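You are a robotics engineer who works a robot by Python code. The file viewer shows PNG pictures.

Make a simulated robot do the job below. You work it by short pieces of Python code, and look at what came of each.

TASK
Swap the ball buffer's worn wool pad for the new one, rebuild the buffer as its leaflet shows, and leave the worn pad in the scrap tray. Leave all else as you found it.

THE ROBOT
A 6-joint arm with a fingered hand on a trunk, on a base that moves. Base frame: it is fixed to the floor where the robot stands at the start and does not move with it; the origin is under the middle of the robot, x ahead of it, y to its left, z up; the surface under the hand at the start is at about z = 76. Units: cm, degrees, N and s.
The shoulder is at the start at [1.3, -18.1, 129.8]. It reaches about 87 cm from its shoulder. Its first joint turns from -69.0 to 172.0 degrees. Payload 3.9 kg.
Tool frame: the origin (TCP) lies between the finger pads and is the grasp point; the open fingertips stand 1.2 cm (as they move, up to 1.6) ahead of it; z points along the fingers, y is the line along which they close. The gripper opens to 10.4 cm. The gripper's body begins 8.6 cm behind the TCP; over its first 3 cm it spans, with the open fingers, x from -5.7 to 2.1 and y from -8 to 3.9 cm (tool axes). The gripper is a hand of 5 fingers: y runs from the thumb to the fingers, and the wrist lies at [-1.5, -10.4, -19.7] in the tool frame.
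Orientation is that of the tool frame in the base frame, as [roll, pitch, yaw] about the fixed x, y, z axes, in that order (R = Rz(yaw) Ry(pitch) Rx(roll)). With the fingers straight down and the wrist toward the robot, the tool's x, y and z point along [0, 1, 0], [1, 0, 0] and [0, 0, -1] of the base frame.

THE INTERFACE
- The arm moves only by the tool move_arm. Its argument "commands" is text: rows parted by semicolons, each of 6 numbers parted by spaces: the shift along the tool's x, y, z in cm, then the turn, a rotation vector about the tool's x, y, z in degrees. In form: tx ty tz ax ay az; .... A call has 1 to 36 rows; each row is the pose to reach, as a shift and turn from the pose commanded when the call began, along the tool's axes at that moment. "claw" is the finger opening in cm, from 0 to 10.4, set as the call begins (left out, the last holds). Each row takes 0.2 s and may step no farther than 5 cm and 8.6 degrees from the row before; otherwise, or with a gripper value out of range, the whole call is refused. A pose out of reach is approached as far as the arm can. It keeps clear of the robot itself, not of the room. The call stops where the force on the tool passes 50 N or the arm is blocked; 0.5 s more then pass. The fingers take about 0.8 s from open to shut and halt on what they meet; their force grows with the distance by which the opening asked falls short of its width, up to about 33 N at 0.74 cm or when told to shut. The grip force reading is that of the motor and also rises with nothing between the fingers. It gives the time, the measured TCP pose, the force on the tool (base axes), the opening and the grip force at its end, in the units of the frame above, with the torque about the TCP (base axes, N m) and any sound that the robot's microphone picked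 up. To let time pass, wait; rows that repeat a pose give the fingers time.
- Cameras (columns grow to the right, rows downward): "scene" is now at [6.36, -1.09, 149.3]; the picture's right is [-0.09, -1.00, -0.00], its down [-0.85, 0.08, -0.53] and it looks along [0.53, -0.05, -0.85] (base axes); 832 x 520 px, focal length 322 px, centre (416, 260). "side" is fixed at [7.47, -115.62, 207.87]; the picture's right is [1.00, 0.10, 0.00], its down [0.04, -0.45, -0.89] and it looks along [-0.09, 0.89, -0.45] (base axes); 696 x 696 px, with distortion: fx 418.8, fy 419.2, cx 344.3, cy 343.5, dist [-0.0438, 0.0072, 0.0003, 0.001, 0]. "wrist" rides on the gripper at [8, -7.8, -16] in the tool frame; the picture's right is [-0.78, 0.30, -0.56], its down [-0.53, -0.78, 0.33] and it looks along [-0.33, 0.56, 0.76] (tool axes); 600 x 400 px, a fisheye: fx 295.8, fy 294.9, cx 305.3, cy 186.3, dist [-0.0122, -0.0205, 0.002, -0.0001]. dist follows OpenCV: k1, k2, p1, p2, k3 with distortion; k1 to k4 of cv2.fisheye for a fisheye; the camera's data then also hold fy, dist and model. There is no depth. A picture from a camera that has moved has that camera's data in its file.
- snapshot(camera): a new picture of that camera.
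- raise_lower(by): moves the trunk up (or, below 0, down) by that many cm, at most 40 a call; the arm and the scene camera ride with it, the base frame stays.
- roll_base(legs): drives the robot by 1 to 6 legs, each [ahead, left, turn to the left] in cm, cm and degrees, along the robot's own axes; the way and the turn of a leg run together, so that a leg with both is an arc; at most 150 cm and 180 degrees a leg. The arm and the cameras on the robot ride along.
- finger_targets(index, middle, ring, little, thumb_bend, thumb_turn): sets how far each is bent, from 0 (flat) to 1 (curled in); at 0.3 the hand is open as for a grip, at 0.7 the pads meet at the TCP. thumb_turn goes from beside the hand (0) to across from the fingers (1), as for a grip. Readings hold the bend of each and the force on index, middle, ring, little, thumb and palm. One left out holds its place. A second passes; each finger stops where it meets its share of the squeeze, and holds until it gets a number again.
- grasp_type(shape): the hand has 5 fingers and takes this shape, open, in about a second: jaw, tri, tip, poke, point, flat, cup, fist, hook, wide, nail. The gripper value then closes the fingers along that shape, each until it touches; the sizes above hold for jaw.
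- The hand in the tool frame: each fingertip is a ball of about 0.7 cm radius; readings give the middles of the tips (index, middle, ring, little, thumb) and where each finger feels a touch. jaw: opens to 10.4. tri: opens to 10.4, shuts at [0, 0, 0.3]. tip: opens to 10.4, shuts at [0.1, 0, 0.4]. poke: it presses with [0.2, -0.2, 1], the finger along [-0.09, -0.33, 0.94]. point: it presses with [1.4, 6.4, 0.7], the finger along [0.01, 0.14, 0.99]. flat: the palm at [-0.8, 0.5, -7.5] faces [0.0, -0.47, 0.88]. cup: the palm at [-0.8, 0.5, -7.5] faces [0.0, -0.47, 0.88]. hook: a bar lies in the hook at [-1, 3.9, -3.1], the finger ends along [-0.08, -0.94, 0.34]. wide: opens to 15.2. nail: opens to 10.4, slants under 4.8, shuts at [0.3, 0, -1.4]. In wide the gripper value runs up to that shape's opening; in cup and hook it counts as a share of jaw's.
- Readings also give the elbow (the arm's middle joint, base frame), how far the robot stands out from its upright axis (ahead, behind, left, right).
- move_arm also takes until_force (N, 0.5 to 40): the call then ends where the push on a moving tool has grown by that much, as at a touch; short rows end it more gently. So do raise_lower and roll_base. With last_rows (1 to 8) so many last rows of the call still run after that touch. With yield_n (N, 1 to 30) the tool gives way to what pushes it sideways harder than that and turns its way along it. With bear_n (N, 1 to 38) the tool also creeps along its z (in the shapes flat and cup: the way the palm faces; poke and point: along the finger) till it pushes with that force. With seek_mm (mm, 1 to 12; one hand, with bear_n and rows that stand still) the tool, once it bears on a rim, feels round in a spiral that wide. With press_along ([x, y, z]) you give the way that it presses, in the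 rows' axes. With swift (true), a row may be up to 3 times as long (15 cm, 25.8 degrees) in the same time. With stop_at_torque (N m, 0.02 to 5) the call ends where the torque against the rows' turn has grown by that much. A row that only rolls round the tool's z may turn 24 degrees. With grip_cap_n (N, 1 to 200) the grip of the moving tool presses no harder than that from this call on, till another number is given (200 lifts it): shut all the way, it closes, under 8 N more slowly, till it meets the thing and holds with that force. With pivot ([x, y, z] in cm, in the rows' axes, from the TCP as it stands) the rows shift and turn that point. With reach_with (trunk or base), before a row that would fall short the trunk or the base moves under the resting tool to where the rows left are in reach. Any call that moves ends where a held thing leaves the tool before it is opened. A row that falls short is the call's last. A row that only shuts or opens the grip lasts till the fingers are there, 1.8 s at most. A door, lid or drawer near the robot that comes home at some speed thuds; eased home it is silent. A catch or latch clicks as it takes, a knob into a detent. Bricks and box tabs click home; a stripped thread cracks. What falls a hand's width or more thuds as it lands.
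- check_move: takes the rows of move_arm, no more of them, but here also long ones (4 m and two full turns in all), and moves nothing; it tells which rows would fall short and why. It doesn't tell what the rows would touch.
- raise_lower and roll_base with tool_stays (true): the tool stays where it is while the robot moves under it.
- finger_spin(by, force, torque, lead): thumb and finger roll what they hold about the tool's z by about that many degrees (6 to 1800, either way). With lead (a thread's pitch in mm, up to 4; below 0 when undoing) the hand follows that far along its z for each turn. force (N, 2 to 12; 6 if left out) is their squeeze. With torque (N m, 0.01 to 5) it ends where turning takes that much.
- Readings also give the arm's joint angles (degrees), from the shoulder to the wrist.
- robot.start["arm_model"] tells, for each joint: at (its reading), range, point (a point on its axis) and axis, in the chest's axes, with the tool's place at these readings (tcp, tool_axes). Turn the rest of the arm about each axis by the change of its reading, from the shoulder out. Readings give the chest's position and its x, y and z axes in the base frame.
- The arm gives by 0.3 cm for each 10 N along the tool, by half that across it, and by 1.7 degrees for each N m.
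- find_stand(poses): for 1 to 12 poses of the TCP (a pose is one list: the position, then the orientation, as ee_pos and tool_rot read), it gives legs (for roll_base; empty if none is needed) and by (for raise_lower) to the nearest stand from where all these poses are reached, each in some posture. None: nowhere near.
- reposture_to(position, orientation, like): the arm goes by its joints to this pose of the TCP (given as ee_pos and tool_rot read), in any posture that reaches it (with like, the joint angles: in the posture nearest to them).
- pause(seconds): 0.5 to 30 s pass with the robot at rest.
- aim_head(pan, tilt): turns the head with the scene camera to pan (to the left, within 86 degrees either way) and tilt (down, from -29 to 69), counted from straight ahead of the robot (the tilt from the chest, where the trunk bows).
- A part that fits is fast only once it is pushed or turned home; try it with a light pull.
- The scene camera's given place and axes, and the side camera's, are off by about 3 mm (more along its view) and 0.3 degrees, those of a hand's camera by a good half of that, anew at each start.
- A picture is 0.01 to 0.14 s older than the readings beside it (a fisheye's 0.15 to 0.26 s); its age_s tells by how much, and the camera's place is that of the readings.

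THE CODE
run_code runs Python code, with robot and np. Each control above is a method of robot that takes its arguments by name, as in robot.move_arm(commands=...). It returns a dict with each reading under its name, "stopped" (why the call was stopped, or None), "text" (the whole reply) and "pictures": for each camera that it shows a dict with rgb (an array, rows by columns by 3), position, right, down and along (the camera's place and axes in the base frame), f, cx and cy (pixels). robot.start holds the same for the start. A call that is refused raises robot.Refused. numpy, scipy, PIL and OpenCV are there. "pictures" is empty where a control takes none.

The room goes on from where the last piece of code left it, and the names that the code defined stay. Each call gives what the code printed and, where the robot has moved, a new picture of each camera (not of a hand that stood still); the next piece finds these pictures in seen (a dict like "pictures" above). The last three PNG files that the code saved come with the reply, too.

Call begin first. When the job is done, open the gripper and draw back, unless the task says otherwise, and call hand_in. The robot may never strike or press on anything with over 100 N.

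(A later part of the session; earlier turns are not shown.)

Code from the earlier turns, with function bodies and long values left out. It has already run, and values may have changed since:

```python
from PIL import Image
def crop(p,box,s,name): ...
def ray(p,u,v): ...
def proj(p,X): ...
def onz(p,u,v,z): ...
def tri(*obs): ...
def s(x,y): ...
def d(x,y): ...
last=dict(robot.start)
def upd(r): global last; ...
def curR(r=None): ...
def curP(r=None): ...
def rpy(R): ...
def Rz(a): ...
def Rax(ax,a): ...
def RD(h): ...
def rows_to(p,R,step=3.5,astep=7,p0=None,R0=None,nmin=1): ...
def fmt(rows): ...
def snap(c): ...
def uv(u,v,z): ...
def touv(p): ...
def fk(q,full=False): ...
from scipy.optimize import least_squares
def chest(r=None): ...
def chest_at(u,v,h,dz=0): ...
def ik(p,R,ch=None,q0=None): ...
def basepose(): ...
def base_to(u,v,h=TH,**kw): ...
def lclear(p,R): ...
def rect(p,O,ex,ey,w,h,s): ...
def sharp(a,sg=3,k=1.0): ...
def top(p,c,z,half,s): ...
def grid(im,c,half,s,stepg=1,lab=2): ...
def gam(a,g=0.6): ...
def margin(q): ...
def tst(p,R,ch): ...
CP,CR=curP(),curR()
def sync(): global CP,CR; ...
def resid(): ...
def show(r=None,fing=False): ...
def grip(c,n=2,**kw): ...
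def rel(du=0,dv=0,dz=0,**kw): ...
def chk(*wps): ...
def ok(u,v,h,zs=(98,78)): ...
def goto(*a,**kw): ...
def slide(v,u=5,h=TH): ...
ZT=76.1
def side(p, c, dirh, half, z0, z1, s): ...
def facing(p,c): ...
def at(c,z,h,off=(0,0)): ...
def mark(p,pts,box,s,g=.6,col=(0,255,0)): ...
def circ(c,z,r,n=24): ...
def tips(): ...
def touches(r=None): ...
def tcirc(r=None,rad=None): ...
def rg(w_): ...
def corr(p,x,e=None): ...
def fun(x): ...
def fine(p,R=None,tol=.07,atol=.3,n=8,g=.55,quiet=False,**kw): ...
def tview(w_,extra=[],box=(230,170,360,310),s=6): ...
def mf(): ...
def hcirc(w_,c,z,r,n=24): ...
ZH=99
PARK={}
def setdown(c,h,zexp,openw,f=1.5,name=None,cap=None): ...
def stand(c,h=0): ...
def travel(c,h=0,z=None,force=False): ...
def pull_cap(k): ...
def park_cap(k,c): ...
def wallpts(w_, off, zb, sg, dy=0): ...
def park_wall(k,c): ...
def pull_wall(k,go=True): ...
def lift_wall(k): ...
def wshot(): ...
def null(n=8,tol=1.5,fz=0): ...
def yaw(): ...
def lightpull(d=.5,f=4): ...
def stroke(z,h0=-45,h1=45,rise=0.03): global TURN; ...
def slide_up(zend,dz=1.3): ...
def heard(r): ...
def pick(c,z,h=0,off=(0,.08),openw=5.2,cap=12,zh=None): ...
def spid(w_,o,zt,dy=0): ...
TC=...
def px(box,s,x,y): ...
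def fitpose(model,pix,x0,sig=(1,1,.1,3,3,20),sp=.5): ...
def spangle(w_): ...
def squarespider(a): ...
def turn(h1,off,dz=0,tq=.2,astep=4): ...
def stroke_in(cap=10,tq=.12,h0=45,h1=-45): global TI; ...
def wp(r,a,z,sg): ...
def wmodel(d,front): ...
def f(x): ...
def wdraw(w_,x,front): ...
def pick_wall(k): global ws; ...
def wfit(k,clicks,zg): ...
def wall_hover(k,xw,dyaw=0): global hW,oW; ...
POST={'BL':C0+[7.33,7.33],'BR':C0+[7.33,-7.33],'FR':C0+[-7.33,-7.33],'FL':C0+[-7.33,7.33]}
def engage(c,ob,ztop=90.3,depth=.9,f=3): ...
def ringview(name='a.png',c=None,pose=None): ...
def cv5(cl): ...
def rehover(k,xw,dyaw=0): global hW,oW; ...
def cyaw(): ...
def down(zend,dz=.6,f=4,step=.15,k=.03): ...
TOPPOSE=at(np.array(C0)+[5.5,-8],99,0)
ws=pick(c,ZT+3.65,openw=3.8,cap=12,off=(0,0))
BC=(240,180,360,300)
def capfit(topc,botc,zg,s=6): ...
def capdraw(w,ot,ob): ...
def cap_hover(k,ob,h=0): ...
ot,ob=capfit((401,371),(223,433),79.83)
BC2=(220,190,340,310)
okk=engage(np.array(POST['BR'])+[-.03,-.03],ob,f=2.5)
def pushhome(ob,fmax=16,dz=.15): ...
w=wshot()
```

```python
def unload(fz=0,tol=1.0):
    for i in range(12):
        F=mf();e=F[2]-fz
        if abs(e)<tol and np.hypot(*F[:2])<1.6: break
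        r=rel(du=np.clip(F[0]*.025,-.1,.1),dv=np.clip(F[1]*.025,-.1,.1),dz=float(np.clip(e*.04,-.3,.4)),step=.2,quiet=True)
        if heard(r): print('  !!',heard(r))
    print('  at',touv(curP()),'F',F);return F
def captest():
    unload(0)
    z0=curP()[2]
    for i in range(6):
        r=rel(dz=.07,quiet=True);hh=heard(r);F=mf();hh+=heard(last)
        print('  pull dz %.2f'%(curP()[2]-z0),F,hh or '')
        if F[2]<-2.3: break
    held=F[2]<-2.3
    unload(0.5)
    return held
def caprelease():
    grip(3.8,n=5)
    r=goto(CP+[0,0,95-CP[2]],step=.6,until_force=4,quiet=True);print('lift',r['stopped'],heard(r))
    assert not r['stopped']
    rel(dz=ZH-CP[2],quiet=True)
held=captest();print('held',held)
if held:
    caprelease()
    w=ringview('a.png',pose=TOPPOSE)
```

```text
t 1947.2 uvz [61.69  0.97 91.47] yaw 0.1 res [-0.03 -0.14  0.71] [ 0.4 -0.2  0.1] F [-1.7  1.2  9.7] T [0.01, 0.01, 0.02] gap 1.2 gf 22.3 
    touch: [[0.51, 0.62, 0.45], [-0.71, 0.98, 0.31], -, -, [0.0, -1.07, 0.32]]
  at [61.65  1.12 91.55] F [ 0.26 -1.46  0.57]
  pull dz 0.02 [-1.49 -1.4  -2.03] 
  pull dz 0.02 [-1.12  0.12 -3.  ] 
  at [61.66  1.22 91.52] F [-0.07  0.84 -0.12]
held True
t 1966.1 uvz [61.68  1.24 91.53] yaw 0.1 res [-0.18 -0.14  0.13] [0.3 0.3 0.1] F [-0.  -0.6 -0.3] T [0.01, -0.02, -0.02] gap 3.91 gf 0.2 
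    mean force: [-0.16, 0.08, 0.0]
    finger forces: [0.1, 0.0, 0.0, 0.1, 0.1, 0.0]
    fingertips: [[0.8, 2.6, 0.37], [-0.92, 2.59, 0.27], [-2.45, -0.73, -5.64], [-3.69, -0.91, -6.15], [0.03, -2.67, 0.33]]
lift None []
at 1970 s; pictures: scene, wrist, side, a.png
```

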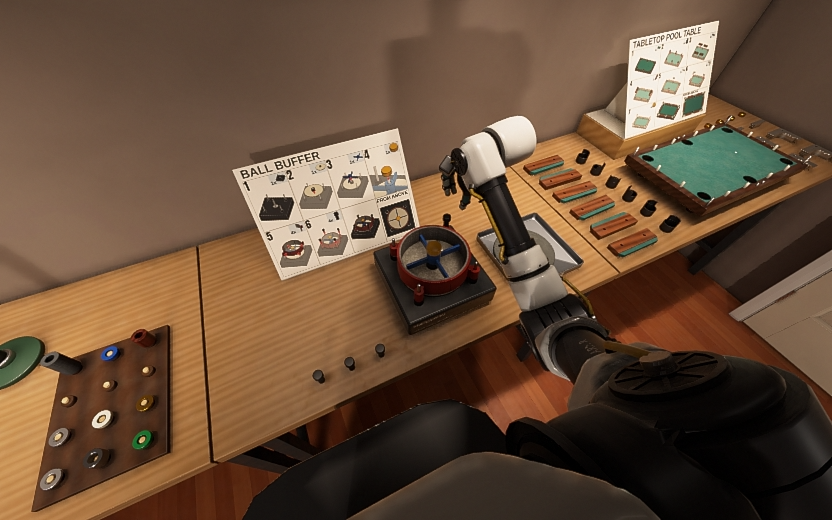

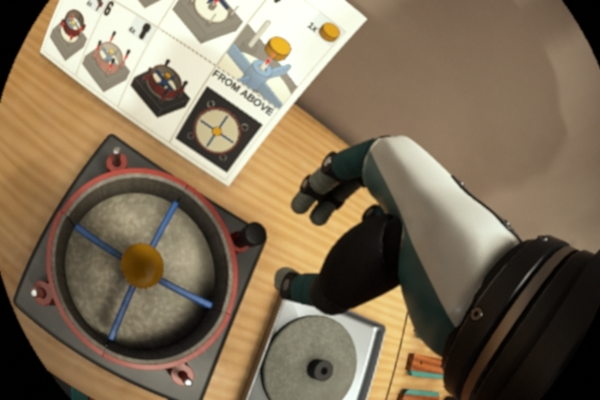

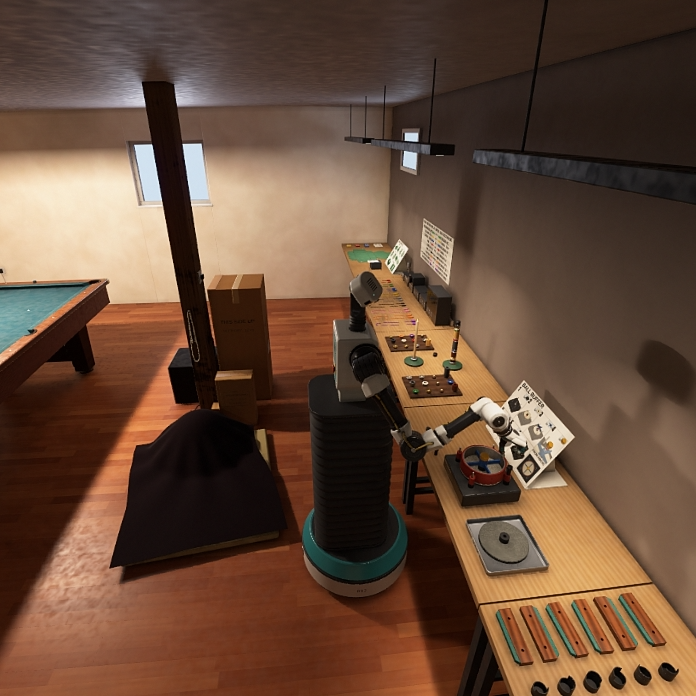

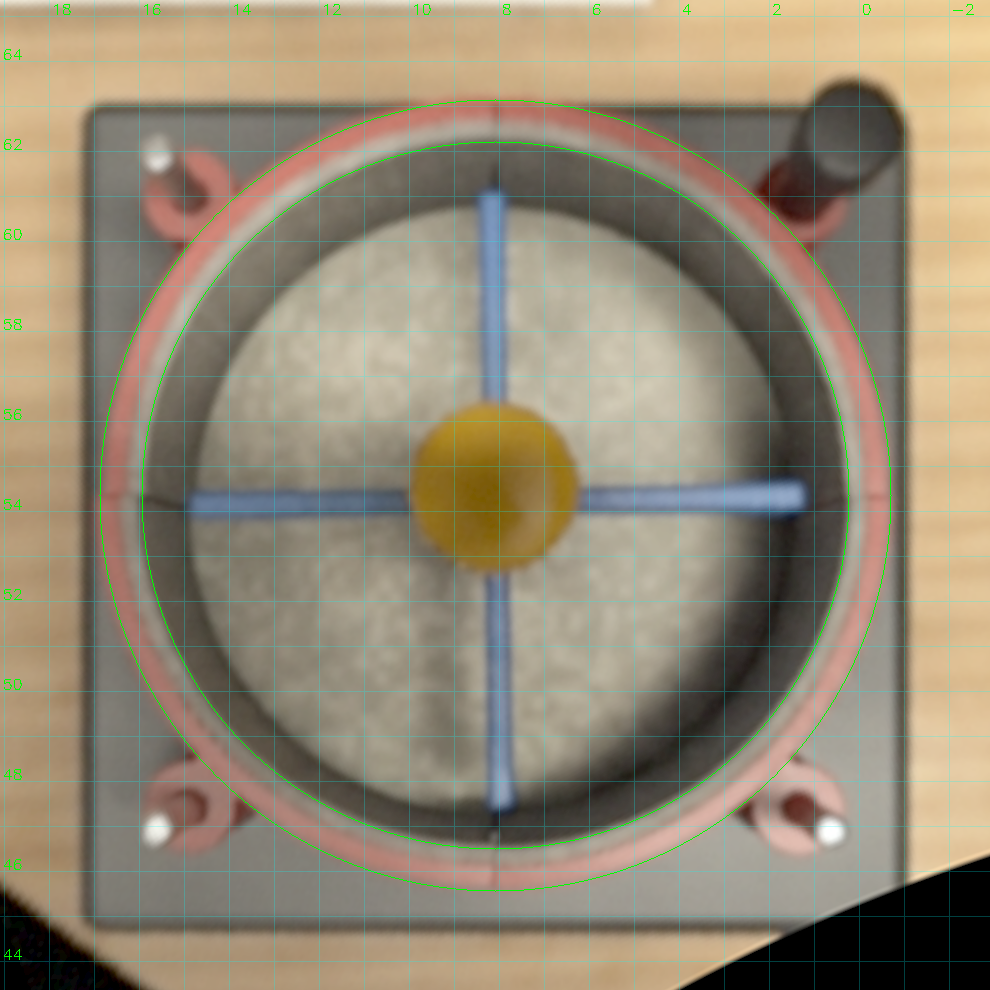

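```python
def cap_pick(k):
    global ws
    c=touv(PARK['c'+k]['P'])[:2]+[-.03,-.12]
    ws=pick(c,ZT+3.62,openw=3.8,cap=12,off=(0,0))
    Image.fromarray(np.hstack([mark(ws[1],[circ(c,ZT+4,1.0),circ(c,ZT,.7)],BC,6),mark(ws[3],[],BC,6)])).save('a.png')
cap_pick('BL')
```

```text
base (array([ 0.34, 75.22]), 10.4) None
fine 1 err [-0.08 -0.03  0.01] [ 0.12 -0.08  0.1 ] at [41.47 41.82 83.23]
fine 3 err [-0.02  0.03 -0.01] [0.08 0.12 0.  ] at [41.53 41.88 79.71]
t 1985.8 uvz [41.51 41.87 79.72] yaw -0.0 res [ 0.01 -0.12 -0.11] [ 0.1  0.1 -0. ] F [ 0.3 -0.4  0.5] T [0.02, 0.03, 0.02] gap 1.39 gf 11.8 
    mean force: [-0.05, -0.01, 0.51]
    finger forces: [6.5, 3.9, 0.0, 0.1, 10.3, 0.1]
    fingertips: [[0.9, 1.33, 0.44], [-0.94, 1.46, 0.3], [-2.47, -0.54, -6.56], [-3.64, -0.68, -7.03], [0.01, -1.42, 0.26]]
    touch: [[0.6, 0.88, 0.4], [-0.62, 0.97, 0.35], -, -, [-0.05, -1.01, 0.39]]
[-0.06  0.22  0.39]
t 1989.0 uvz [41.34 41.93 82.81] yaw -0.0 res [-0.16 -0.07 -0.02] [ 0.1  0.1 -0. ] F [-0.   0.4  0.2] T [-0.02, 0.06, 0.0] gap 1.4 gf 11.9 
    finger forces: [7.7, 4.3, 0.0, 0.0, 11.4, 0.1]
    fingertips: [[0.86, 1.38, 0.36], [-0.94, 1.46, 0.3], [-2.56, -0.44, -6.6], [-3.64, -0.68, -7.03], [-0.1, -1.54, 0.28]]
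    touch: [[0.61, 0.87, 0.41], [-0.6, 0.98, 0.28], -, -, [-0.05, -0.98, 0.33]]
[-0.37  0.09 -0.03]
grasp z 79.78838512564666
at 1990 s; pictures: scene, wrist, side, a.png
```

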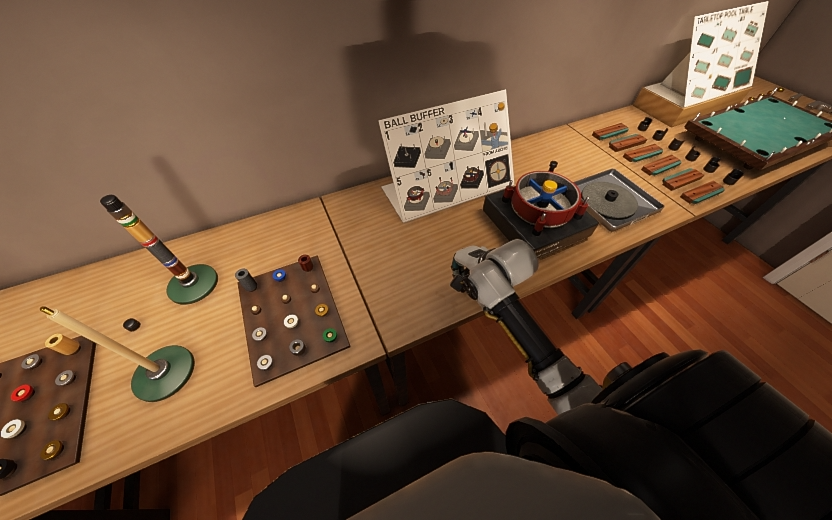

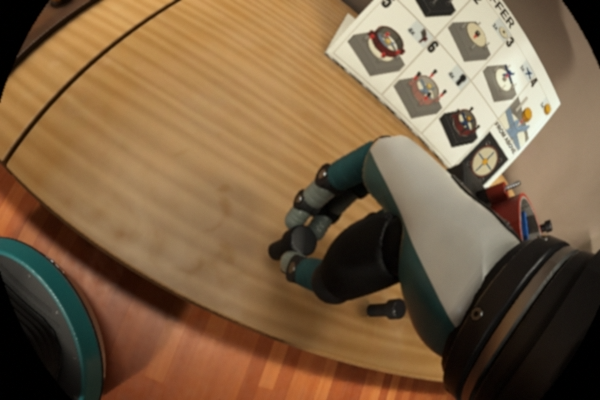

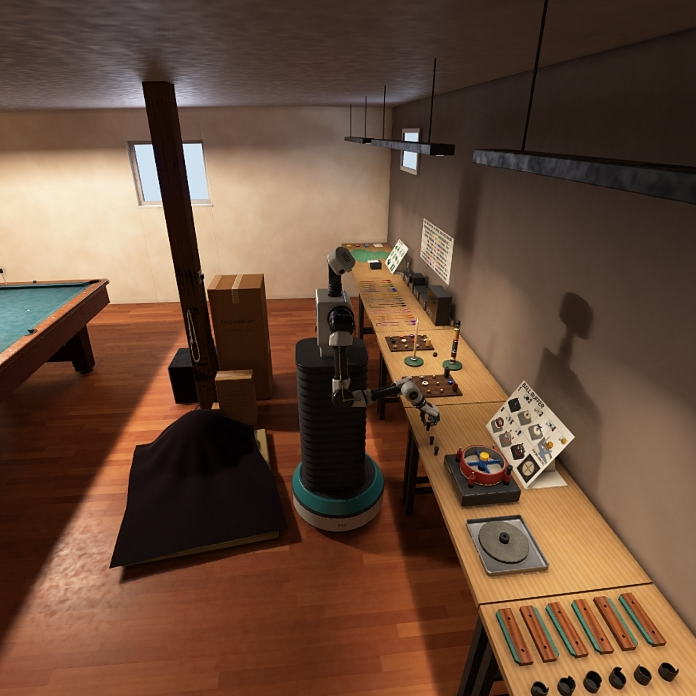

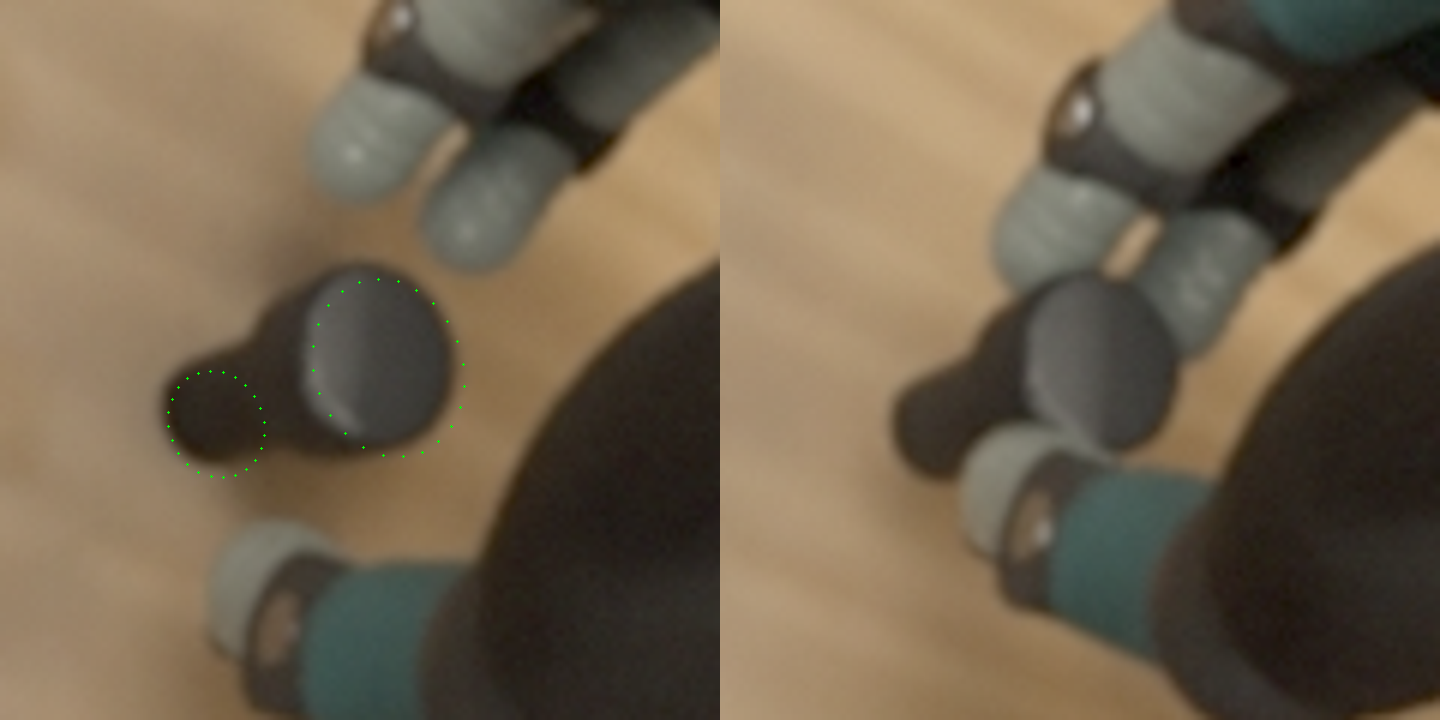

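```python
ot,ob=capfit((381,361),(220,424),79.76)
w=cap_hover('BL',ob)
def capview(k,w): Image.fromarray(np.hstack([mark(ws[3],capdraw(ws[3],ot,ob),BC,6),mark(w,capdraw(w,ot,ob)+[circ(POST[k],87.85,1.1),circ(POST[k],90.3,.35,12)],BC2,6)])).save('a.png')
capview('BL',w)
```

```text
top [ 0.07  0.03 -0.34] bottom [-0.11  0.06  3.66] tilt [-2.55  0.37]
base (array([ 6.  , 49.35]), 10.6) None
fine 2 err [ 0.   -0.06  0.02] [-0.12  0.08 -0.  ] at [61.62 15.47 94.68]
cap bottom [61.66 15.32 91.03] post [61.68 15.42]
at 2001 s; pictures: scene, wrist, side, a.png
```

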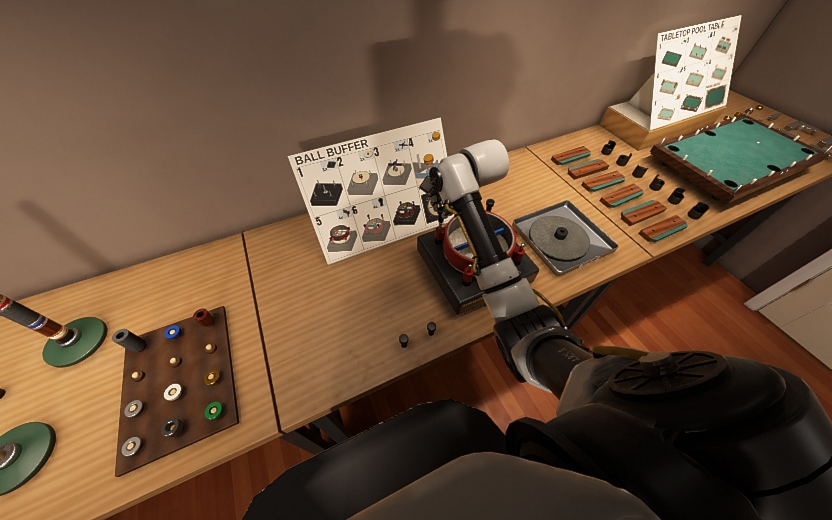

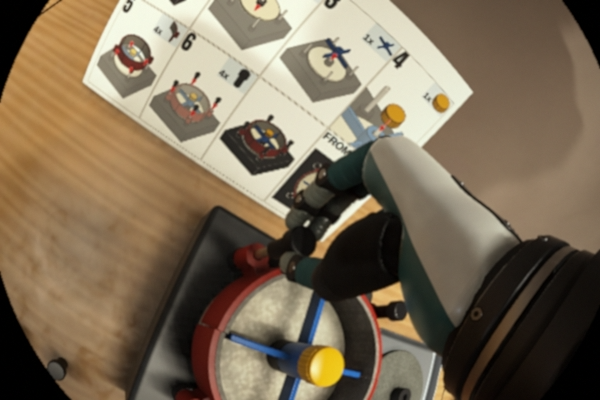

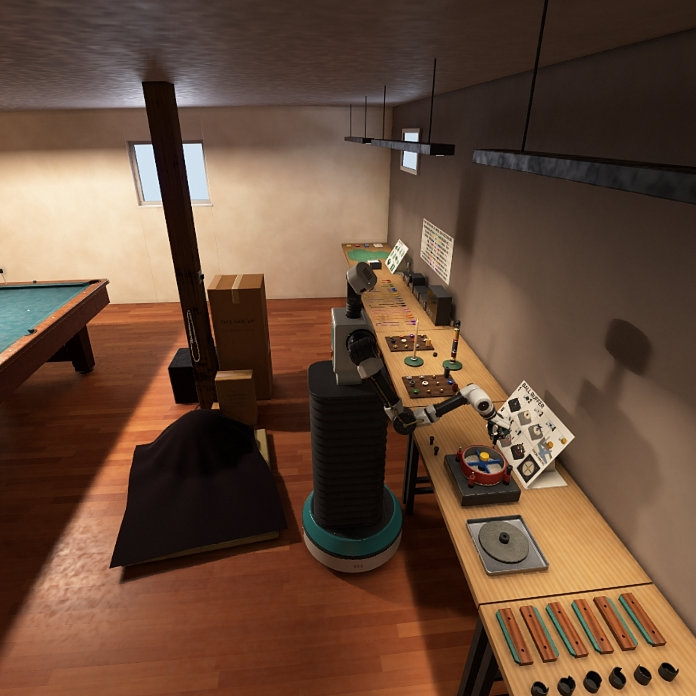

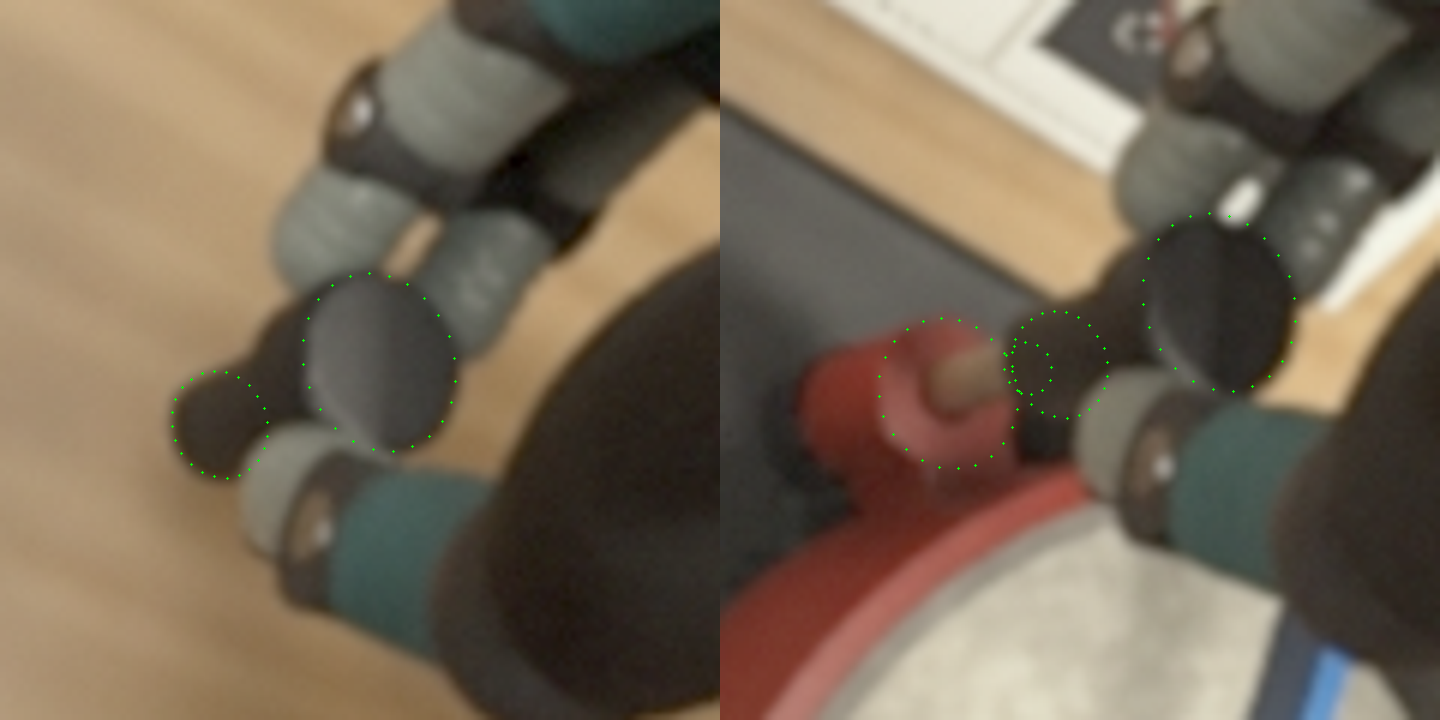

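```python
def pushhome(ob,fmax=13,dz=.15):
    snapd=False
    for i in range(40):
        r=rel(dz=-dz,step=.15,quiet=True);hh=heard(r);F=mf();hh+=heard(last)
        b=touv(curP()+curR()@ob)
        print(b,F,hh or '')
        if hh: snapd=True
        if np.hypot(*F[:2])>1.5:
            r=rel(du=np.clip(F[0]*.025,-.12,.12),dv=np.clip(F[1]*.025,-.12,.12),quiet=True)
            if heard(r): snapd=True;print(heard(r))
        if F[2]>fmax or b[2]<87.3 or (snapd and F[2]>10.5): break
    return snapd
ob[0]=-.05
okk=engage(np.array(POST['BL']),ob,f=2.5);print(okk)
if okk:
    grip(0,n=4,grip_cap_n=20)
    down(87.85+ob[2]+.1,dz=.4,f=3,step=.15)
    print('snap',pushhome(ob))
w=wshot()
Image.fromarray(mark(w,[circ(POST['BL'],91.85,1.0),circ(POST['BL'],87.85,1.1),circ(POST['BL'],87.85,.7)],BC2,7)).save('a.png');show()
```

```text
[61.68 15.44 90.77] [ 0.06 -0.12 -0.13]  
[61.8  15.43 90.51] [ 0.18 -0.03  0.3 ]  
[61.58 15.34 90.46] [ 0.03  0.03 -0.09]  
[61.65 15.29 90.25] [ 0.25  0.45 -0.7 ]  
[61.67 15.38 90.15] [-0.33  0.02  0.24]  
[61.62 15.43 89.81] [ 0.35  0.01 -0.13]  
[61.81 15.49 89.69] [-0.65  0.05  0.62]  
[61.72 15.4  89.33] [ 0.17  0.04 -0.06]  
True
t 2014.6 uvz [61.67 15.45 93.  ] yaw -0.0 res [-0.09 -0.08  0.04] [-0.1  0.2  0. ] F [-0.1  1.5 -0.8] T [0.03, 0.0, 0.01] gap 1.2 gf 20.1 
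    mean force: [0.09, 0.25, 0.09]
    finger forces: [12.7, 8.8, 0.0, 0.0, 18.8, 0.0]
    fingertips: [[0.9, 1.19, 0.4], [-0.91, 1.33, 0.34], [-2.56, -0.44, -6.6], [-3.64, -0.68, -7.03], [-0.16, -1.59, 0.27]]
    touch: [[0.61, 0.86, 0.34], [-0.62, 0.87, 0.33], -, -, [-0.11, -1.01, 0.37]]
[61.58 15.37 92.66] [-0.05  0.69  0.36] [ 0.05  0.02 -0.02]  
[61.78 15.41 92.17] [-0.7  -0.09  0.02] [-0.01  0.01  0.  ]  
[61.78 15.53 91.89] [-0.42  0.65  0.23] [0.   0.02 0.  ]  
[61.73 15.53 91.7 ] [-0.12  0.07  1.79] [ 0.04  0.   -0.02]  
[61.76 15.53 91.67] [-0.08  0.47  4.42] [-0.01  0.02 -0.07]  
[61.78 15.47 87.88] [-0.38  0.8   6.57] 
[61.81 15.43 87.87] [-0.91  0.13  8.3 ] 
t 2025.7 uvz [61.74 15.49 91.48] yaw -0.0 res [-0.02 -0.03  0.64] [-0.2 -0.2  0. ] F [-1.   1.1  8.9] T [0.01, 0.07, 0.08] gap 1.13 gf 19.9 
    touch: [[0.65, 0.81, 0.31], [-0.72, 0.88, 0.38], -, -, [-0.05, -1.06, 0.32]]
    heard: snap
[61.81 15.43 87.81] [-0.87  0.71  9.91] ['heard: snap']
t 2026.8 uvz [61.71 15.5  91.46] yaw 0.1 res [-0.05 -0.03  0.77] [-0.2 -0.3  0.1] F [ 1.1  1.2 11.3] T [-0.03, 0.03, 0.02] gap 1.14 gf 20.0 
    touch: [[0.67, 0.82, 0.29], [-0.72, 0.92, 0.44], -, -, [-0.02, -1.15, 0.25]]
[61.79 15.43 87.8 ] [ 0.36  0.71 10.81] 
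snap True
t 2027.9 uvz [61.71 15.49 91.46] yaw -0.0 res [-0.05 -0.04  0.77] [-0.2 -0.3  0. ] F [ 0.5  1.3 11.2] T [-0.05, 0.05, 0.03] gap 1.14 gf 20.3 
    mean force: [0.44, 0.82, 11.11]
    touch: [[0.72, 0.76, 0.32], [-0.6, 0.89, 0.41], -, -, [0.0, -1.09, 0.32]]
at 2028 s; pictures: scene, wrist, side, a.png
```

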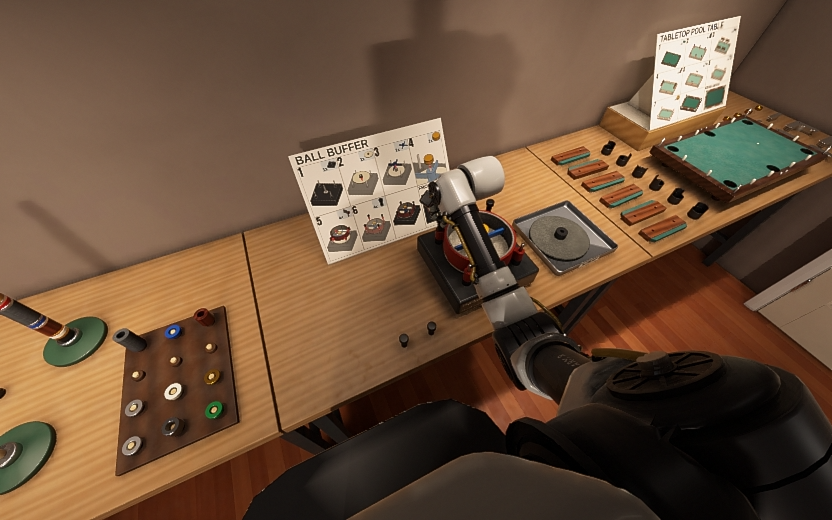

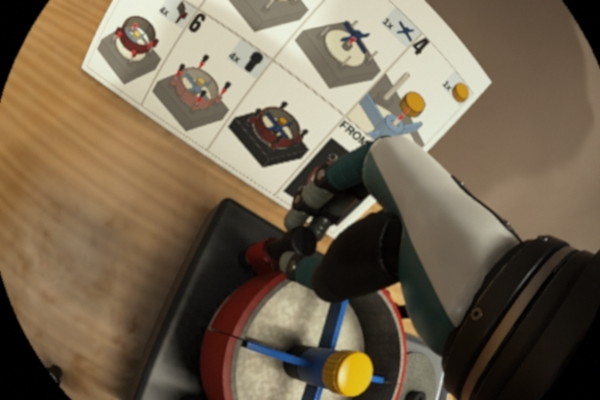

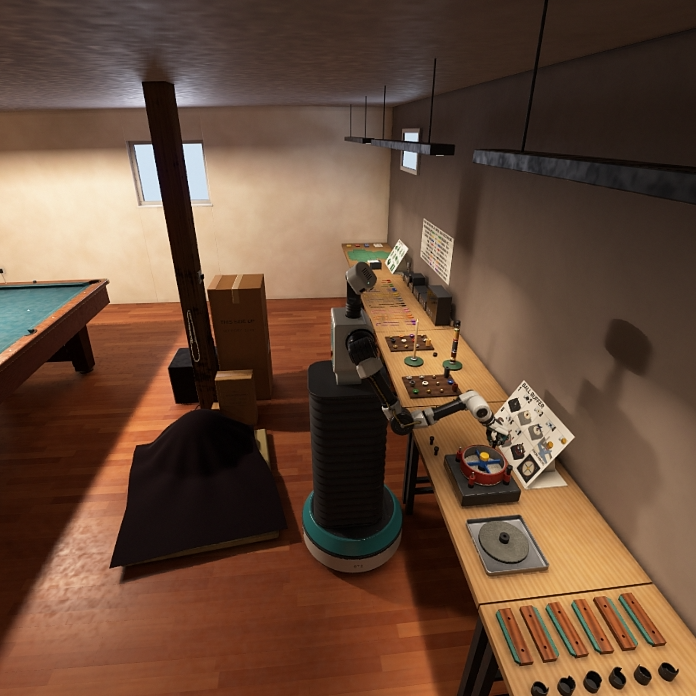

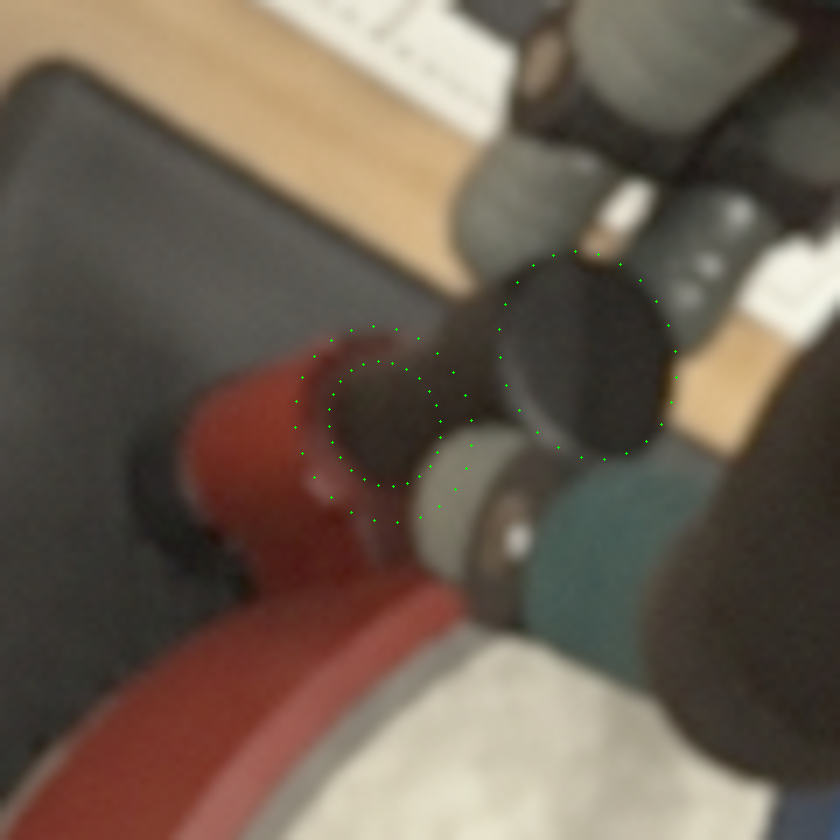

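```python
held=captest();print('held',held)
if held:
    caprelease()
    cap_pick('FR')
```

```text
at [61.78 15.54 91.7 ] F [0.14 1.09 0.72]
  pull dz 0.00 [0.12 1.96 0.06] 
  pull dz 0.02 [ 0.28  2.48 -2.22] 
  pull dz -0.08 [-0.    2.12 -2.26] 
  pull dz -0.05 [ 0.13  2.72 -3.84] 
  at [61.68 15.58 91.63] F [-0.33 -1.1  -0.32]
held True
t 2044.8 uvz [61.78 15.56 91.61] yaw -0.0 res [0.03 0.03 0.1 ] [-0.2  0.1 -0. ] F [-0.7  0.6  0.1] T [0.01, 0.01, 0.02] gap 3.82 gf 0.1 
    mean force: [0.01, -0.07, -0.13]
    finger forces: [0.0, 0.0, 0.0, 0.1, 0.0, 0.1]
    fingertips: [[0.93, 2.6, 0.45], [-0.85, 2.54, 0.37], [-2.53, -0.67, -5.61], [-3.72, -0.95, -6.27], [0.0, -2.67, 0.27]]
lift None []
base (array([-0.17, 68.97]), 10.8) None
fine 3 err [ 0.08 -0.07  0.01] [ 0.  -0.  -0.2] at [41.5  34.85 83.23]
fine 3 err [0.05 0.02 0.03] [-0.   0.  -0.2] at [41.46 34.95 79.75]
t 2064.0 uvz [41.47 34.96 79.74] yaw -0.2 res [-0.07 -0.05 -0.22] [ 0.1  0.  -0.1] F [-0.3  0.2  0.3] T [0.01, -0.01, 0.02] gap 1.4 gf 11.4 
    mean force: [0.03, -0.17, -0.01]
    finger forces: [5.4, 5.7, 0.1, 0.1, 10.7, 0.1]
    fingertips: [[0.96, 1.24, 0.39], [-0.87, 1.31, 0.39], [-2.55, -0.58, -6.57], [-3.74, -0.65, -6.96], [-0.04, -1.54, 0.27]]
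    touch: [[0.63, 0.68, 0.38], [-0.64, 0.9, 0.34], -, -, [0.01, -1.08, 0.28]]
[ 0.47 -0.11 -0.01]
t 2067.0 uvz [41.54 35.01 82.84] yaw -0.2 res [ 0.   -0.   -0.12] [ 0.1  0.  -0.1] F [-0.4 -0.5 -0.3] T [0.01, 0.03, -0.01] gap 1.4 gf 11.7 
    finger forces: [5.3, 5.4, 0.0, 0.1, 10.9, 0.0]
    fingertips: [[0.96, 1.24, 0.39], [-0.87, 1.31, 0.39], [-2.55, -0.58, -6.57], [-3.74, -0.65, -6.96], [-0.04, -1.54, 0.27]]
    touch: [[0.61, 0.82, 0.43], [-0.63, 0.94, 0.47], -, -, [-0.04, -1.1, 0.26]]
[0.15 0.11 0.  ]
grasp z 79.76585351471107
at 2068 s; pictures: scene, wrist, side, a.png
```

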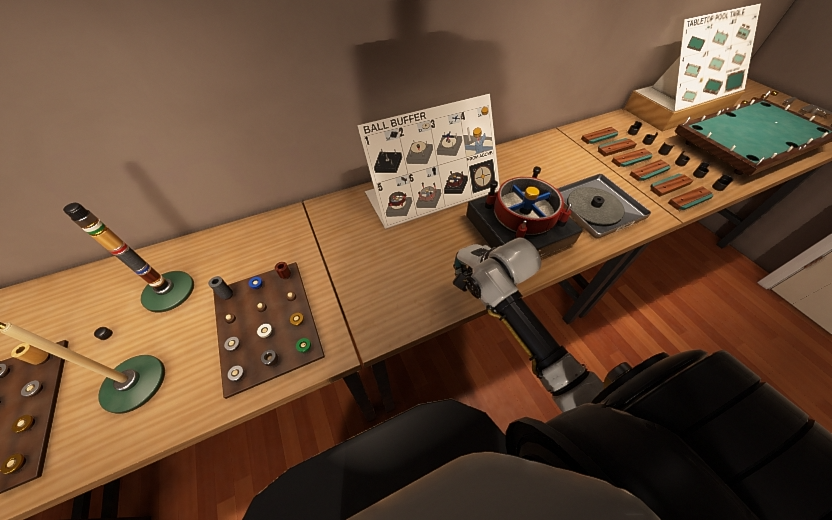

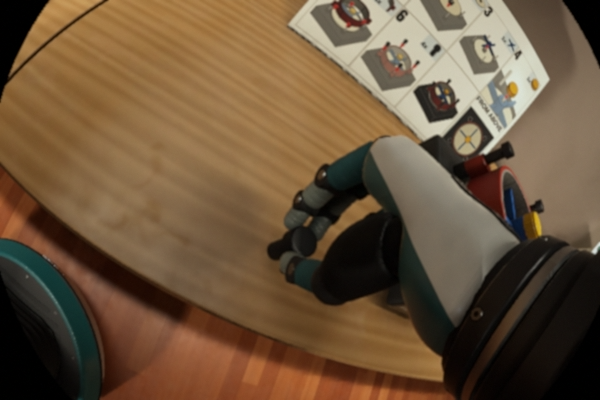

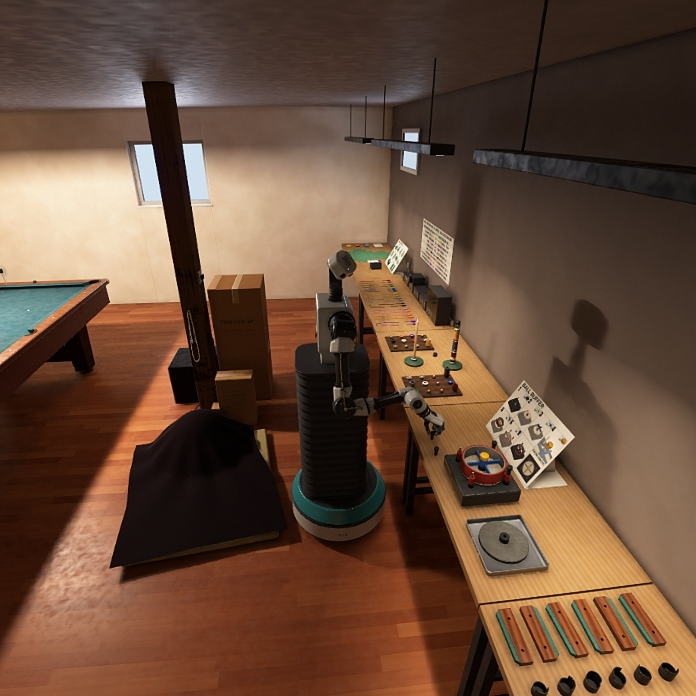

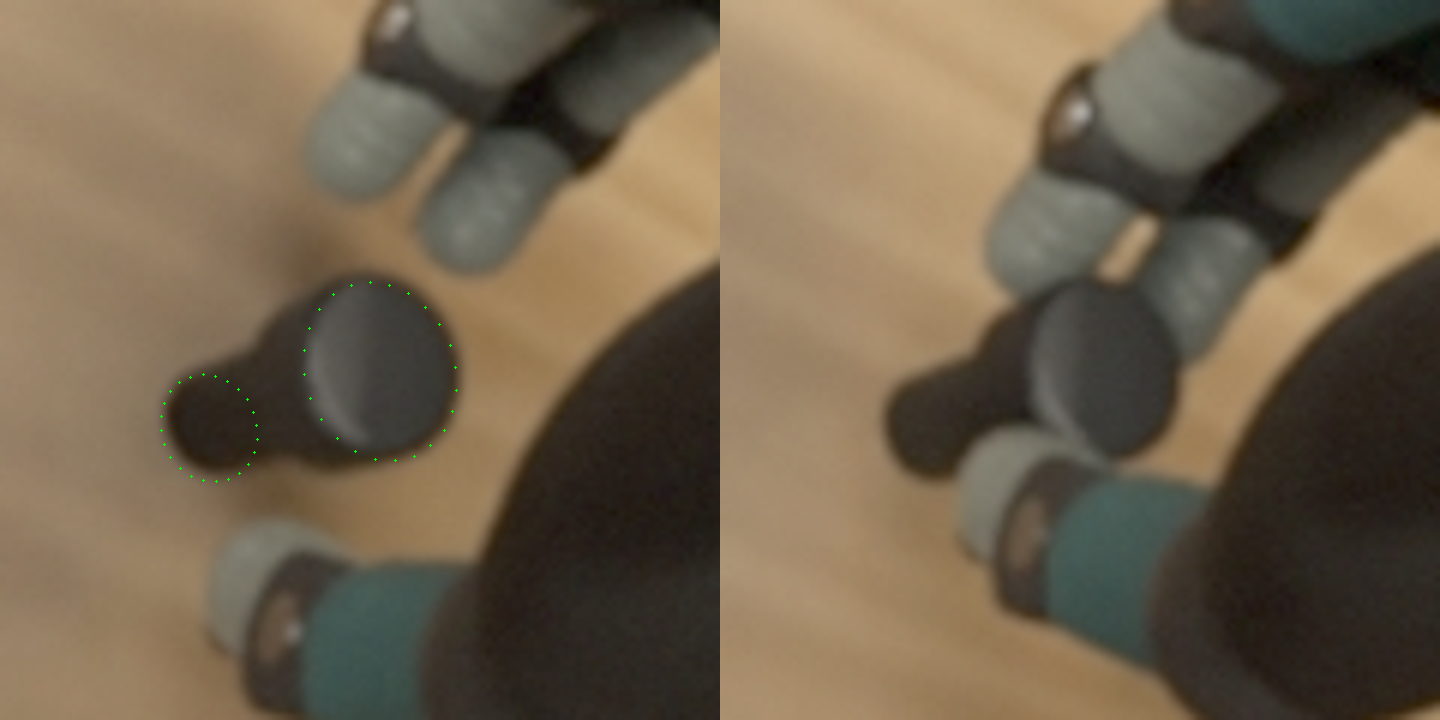

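```python
ot,ob=capfit((384,368),(212,425),79.75)
w=cap_hover('FR',ob)
capview('FR',w)
```

```text
top [ 0.01 -0.03 -0.35] bottom [-0.01 -0.01  3.65] tilt [-0.25  0.23]
base (array([ 0.62, 34.57]), 11.2) None
fine 7 err [-0.01  0.04  0.04] [-0.  0. -0.] at [47.02  0.8  94.69]
cap bottom [46.99  0.78 91.02] post [47.02  0.76]
at 2082 s; pictures: scene, wrist, side, a.png
```

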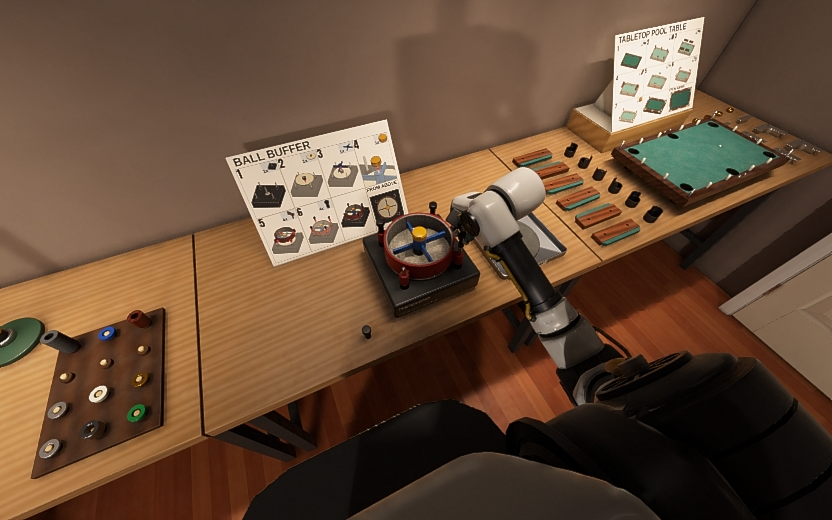

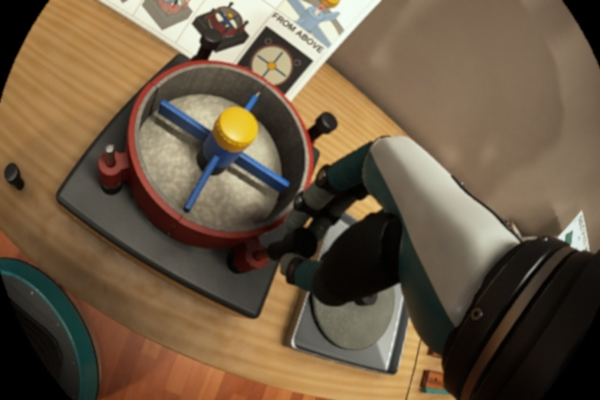

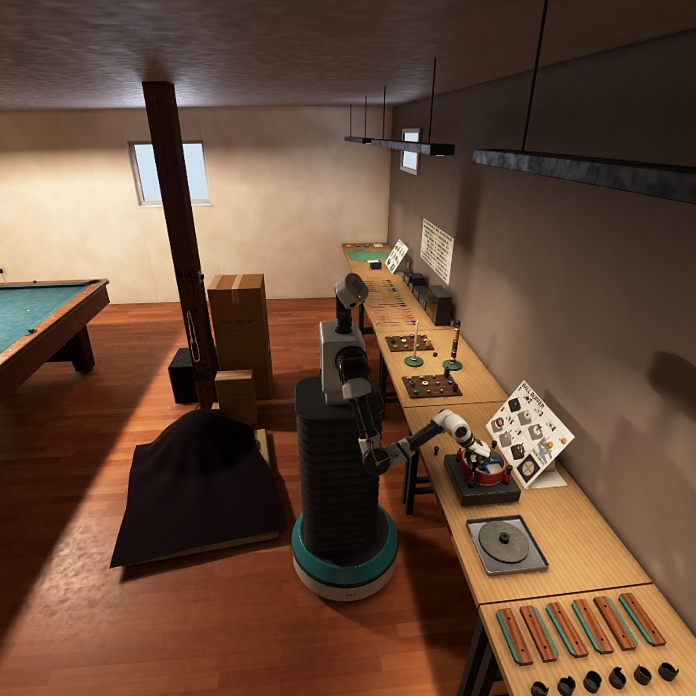

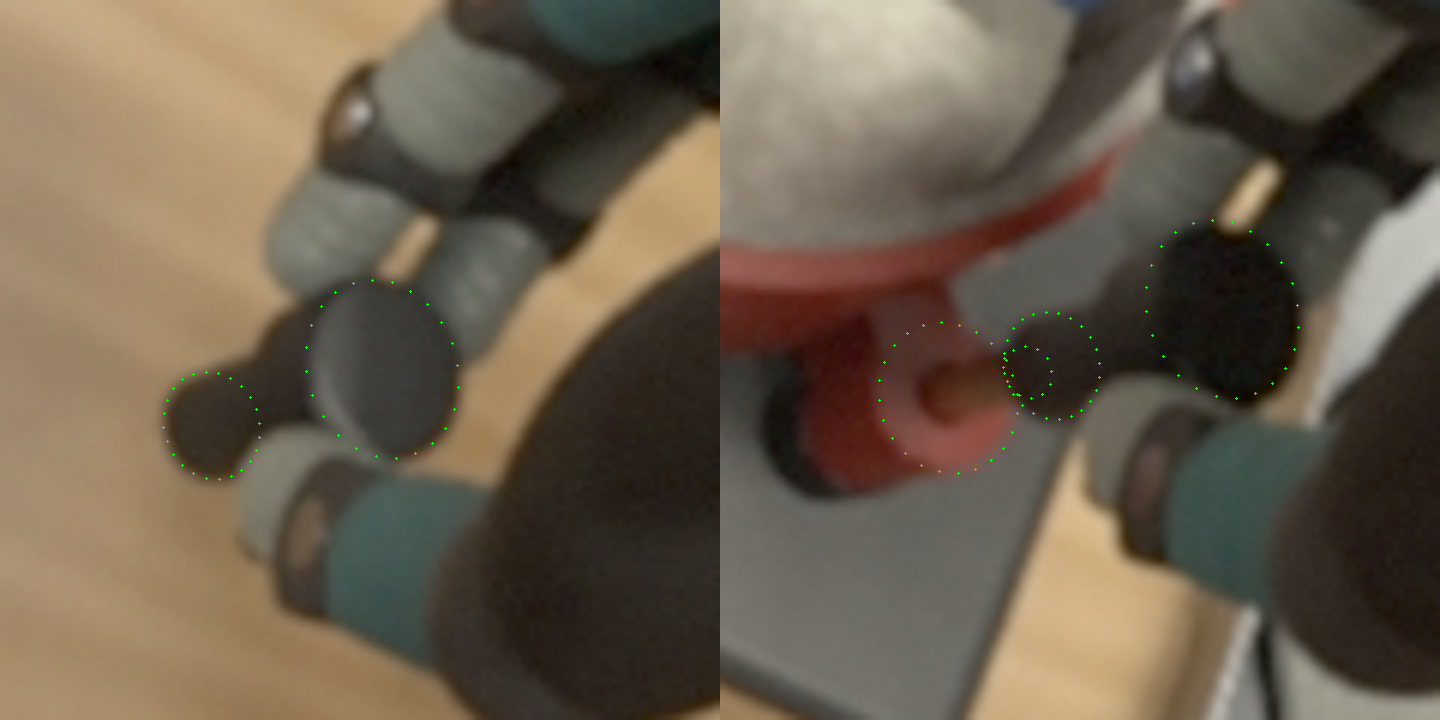

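```python
def capon(k):
    okk=engage(np.array(POST[k]),ob,f=2.5);print(okk)
    sn=False
    if okk:
        grip(0,n=4,grip_cap_n=20)
        down(87.85+ob[2]+.1,dz=.4,f=3,step=.15)
        sn=pushhome(ob);print('snap',sn)
    w=wshot()
    Image.fromarray(mark(w,[circ(POST[k],91.85,1.0),circ(POST[k],87.85,1.1),circ(POST[k],87.85,.7)],BC2,7)).save('b.png');show()
    return sn
ob[1]-=.02
sn=capon('FR')
```

```text
[47.04  0.8  90.65] [0.21 0.11 0.28]  
[47.08  0.6  90.47] [ 0.23 -0.12 -0.09]  
[46.85  0.78 90.33] [0.06 0.04 0.17]  
[46.93  0.77 90.11] [ 0.68 -0.36 -0.18]  
[47.03  0.8  90.03] [0.24 0.13 0.1 ]  
[46.9   0.83 89.78] [ 0.04  0.   -0.06]  
[46.94  0.82 89.52] [ 0.35  0.21 -0.25]  
[47.08  0.83 89.35] [-0.87 -0.18 -0.08]  
True
t 2095.9 uvz [47.12  0.83 93.  ] yaw -0.0 res [-0.09  0.02 -0.  ] [-0.1 -0.  -0. ] F [-0.8  0.3  0. ] T [0.04, 0.03, 0.01] gap 1.26 gf 20.0 
    mean force: [-0.77, -0.17, 0.25]
    finger forces: [10.1, 12.7, 0.1, 0.0, 19.8, 0.0]
    fingertips: [[0.95, 1.23, 0.47], [-0.75, 1.15, 0.32], [-2.55, -0.58, -6.57], [-3.74, -0.65, -6.96], [-0.02, -1.59, 0.25]]
    touch: [[0.58, 0.81, 0.5], [-0.61, 0.9, 0.34], -, -, [0.05, -1.12, 0.32]]
[47.09  0.85 92.79] [0.1  0.08 0.06] [ 0.01 -0.01 -0.01]  
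[47.11  0.87 92.2 ] [-1.02 -0.32  0.13] [0.   0.03 0.  ]  
[46.98  0.82 91.84] [-0.22  0.09  0.2 ] [-0.01 -0.03  0.  ]  
[46.87  0.77 91.51] [ 0.34 -0.13  0.38] [ 0.    0.   -0.01]  
[47.08  0.64 87.93] [-0.52  0.12  2.41] 
[47.07  0.68 87.91] [-0.58 -0.55  5.41] 
[47.05  0.67 87.88] [-1.11 -0.55  8.25] 
[46.96  0.75 87.73] [-1.   -0.61  9.9 ] ['heard: snap']
t 2107.6 uvz [46.99  0.76 91.36] yaw 0.1 res [-0.2  -0.04  0.6 ] [-0.2 -0.5  0.1] F [-2.8  0.  12. ] T [0.0, 0.08, 0.03] gap 1.29 gf 19.9 
    touch: [[0.8, 0.78, 0.35], [-0.56, 0.98, 0.3], -, -, [-0.03, -1.03, 0.29]]
[46.98  0.74 87.71] [-1.67 -0.2  11.12] 
t 2108.4 uvz [46.99  0.76 91.36] yaw 0.2 res [-0.15 -0.04  0.6 ] [-0.2 -0.5  0.2] F [-1.6 -0.6 11.7] T [-0.03, 0.03, -0.03] gap 1.3 gf 19.7 
    touch: [[0.71, 0.89, 0.44], [-0.6, 0.92, 0.36], -, -, [-0.05, -1.09, 0.38]]
snap True
t 2108.9 uvz [46.99  0.76 91.36] yaw 0.2 res [-0.15 -0.04  0.6 ] [-0.2 -0.5  0.2] F [-2.  -0.1 11.1] T [0.03, 0.02, 0.02] gap 1.3 gf 20.6 
    mean force: [-1.87, -0.37, 11.54]
    touch: [[0.7, 0.8, 0.39], [-0.59, 0.9, 0.34], -, -, [0.0, -1.18, 0.32]]
at 2109 s; pictures: scene, wrist, side, b.png
```

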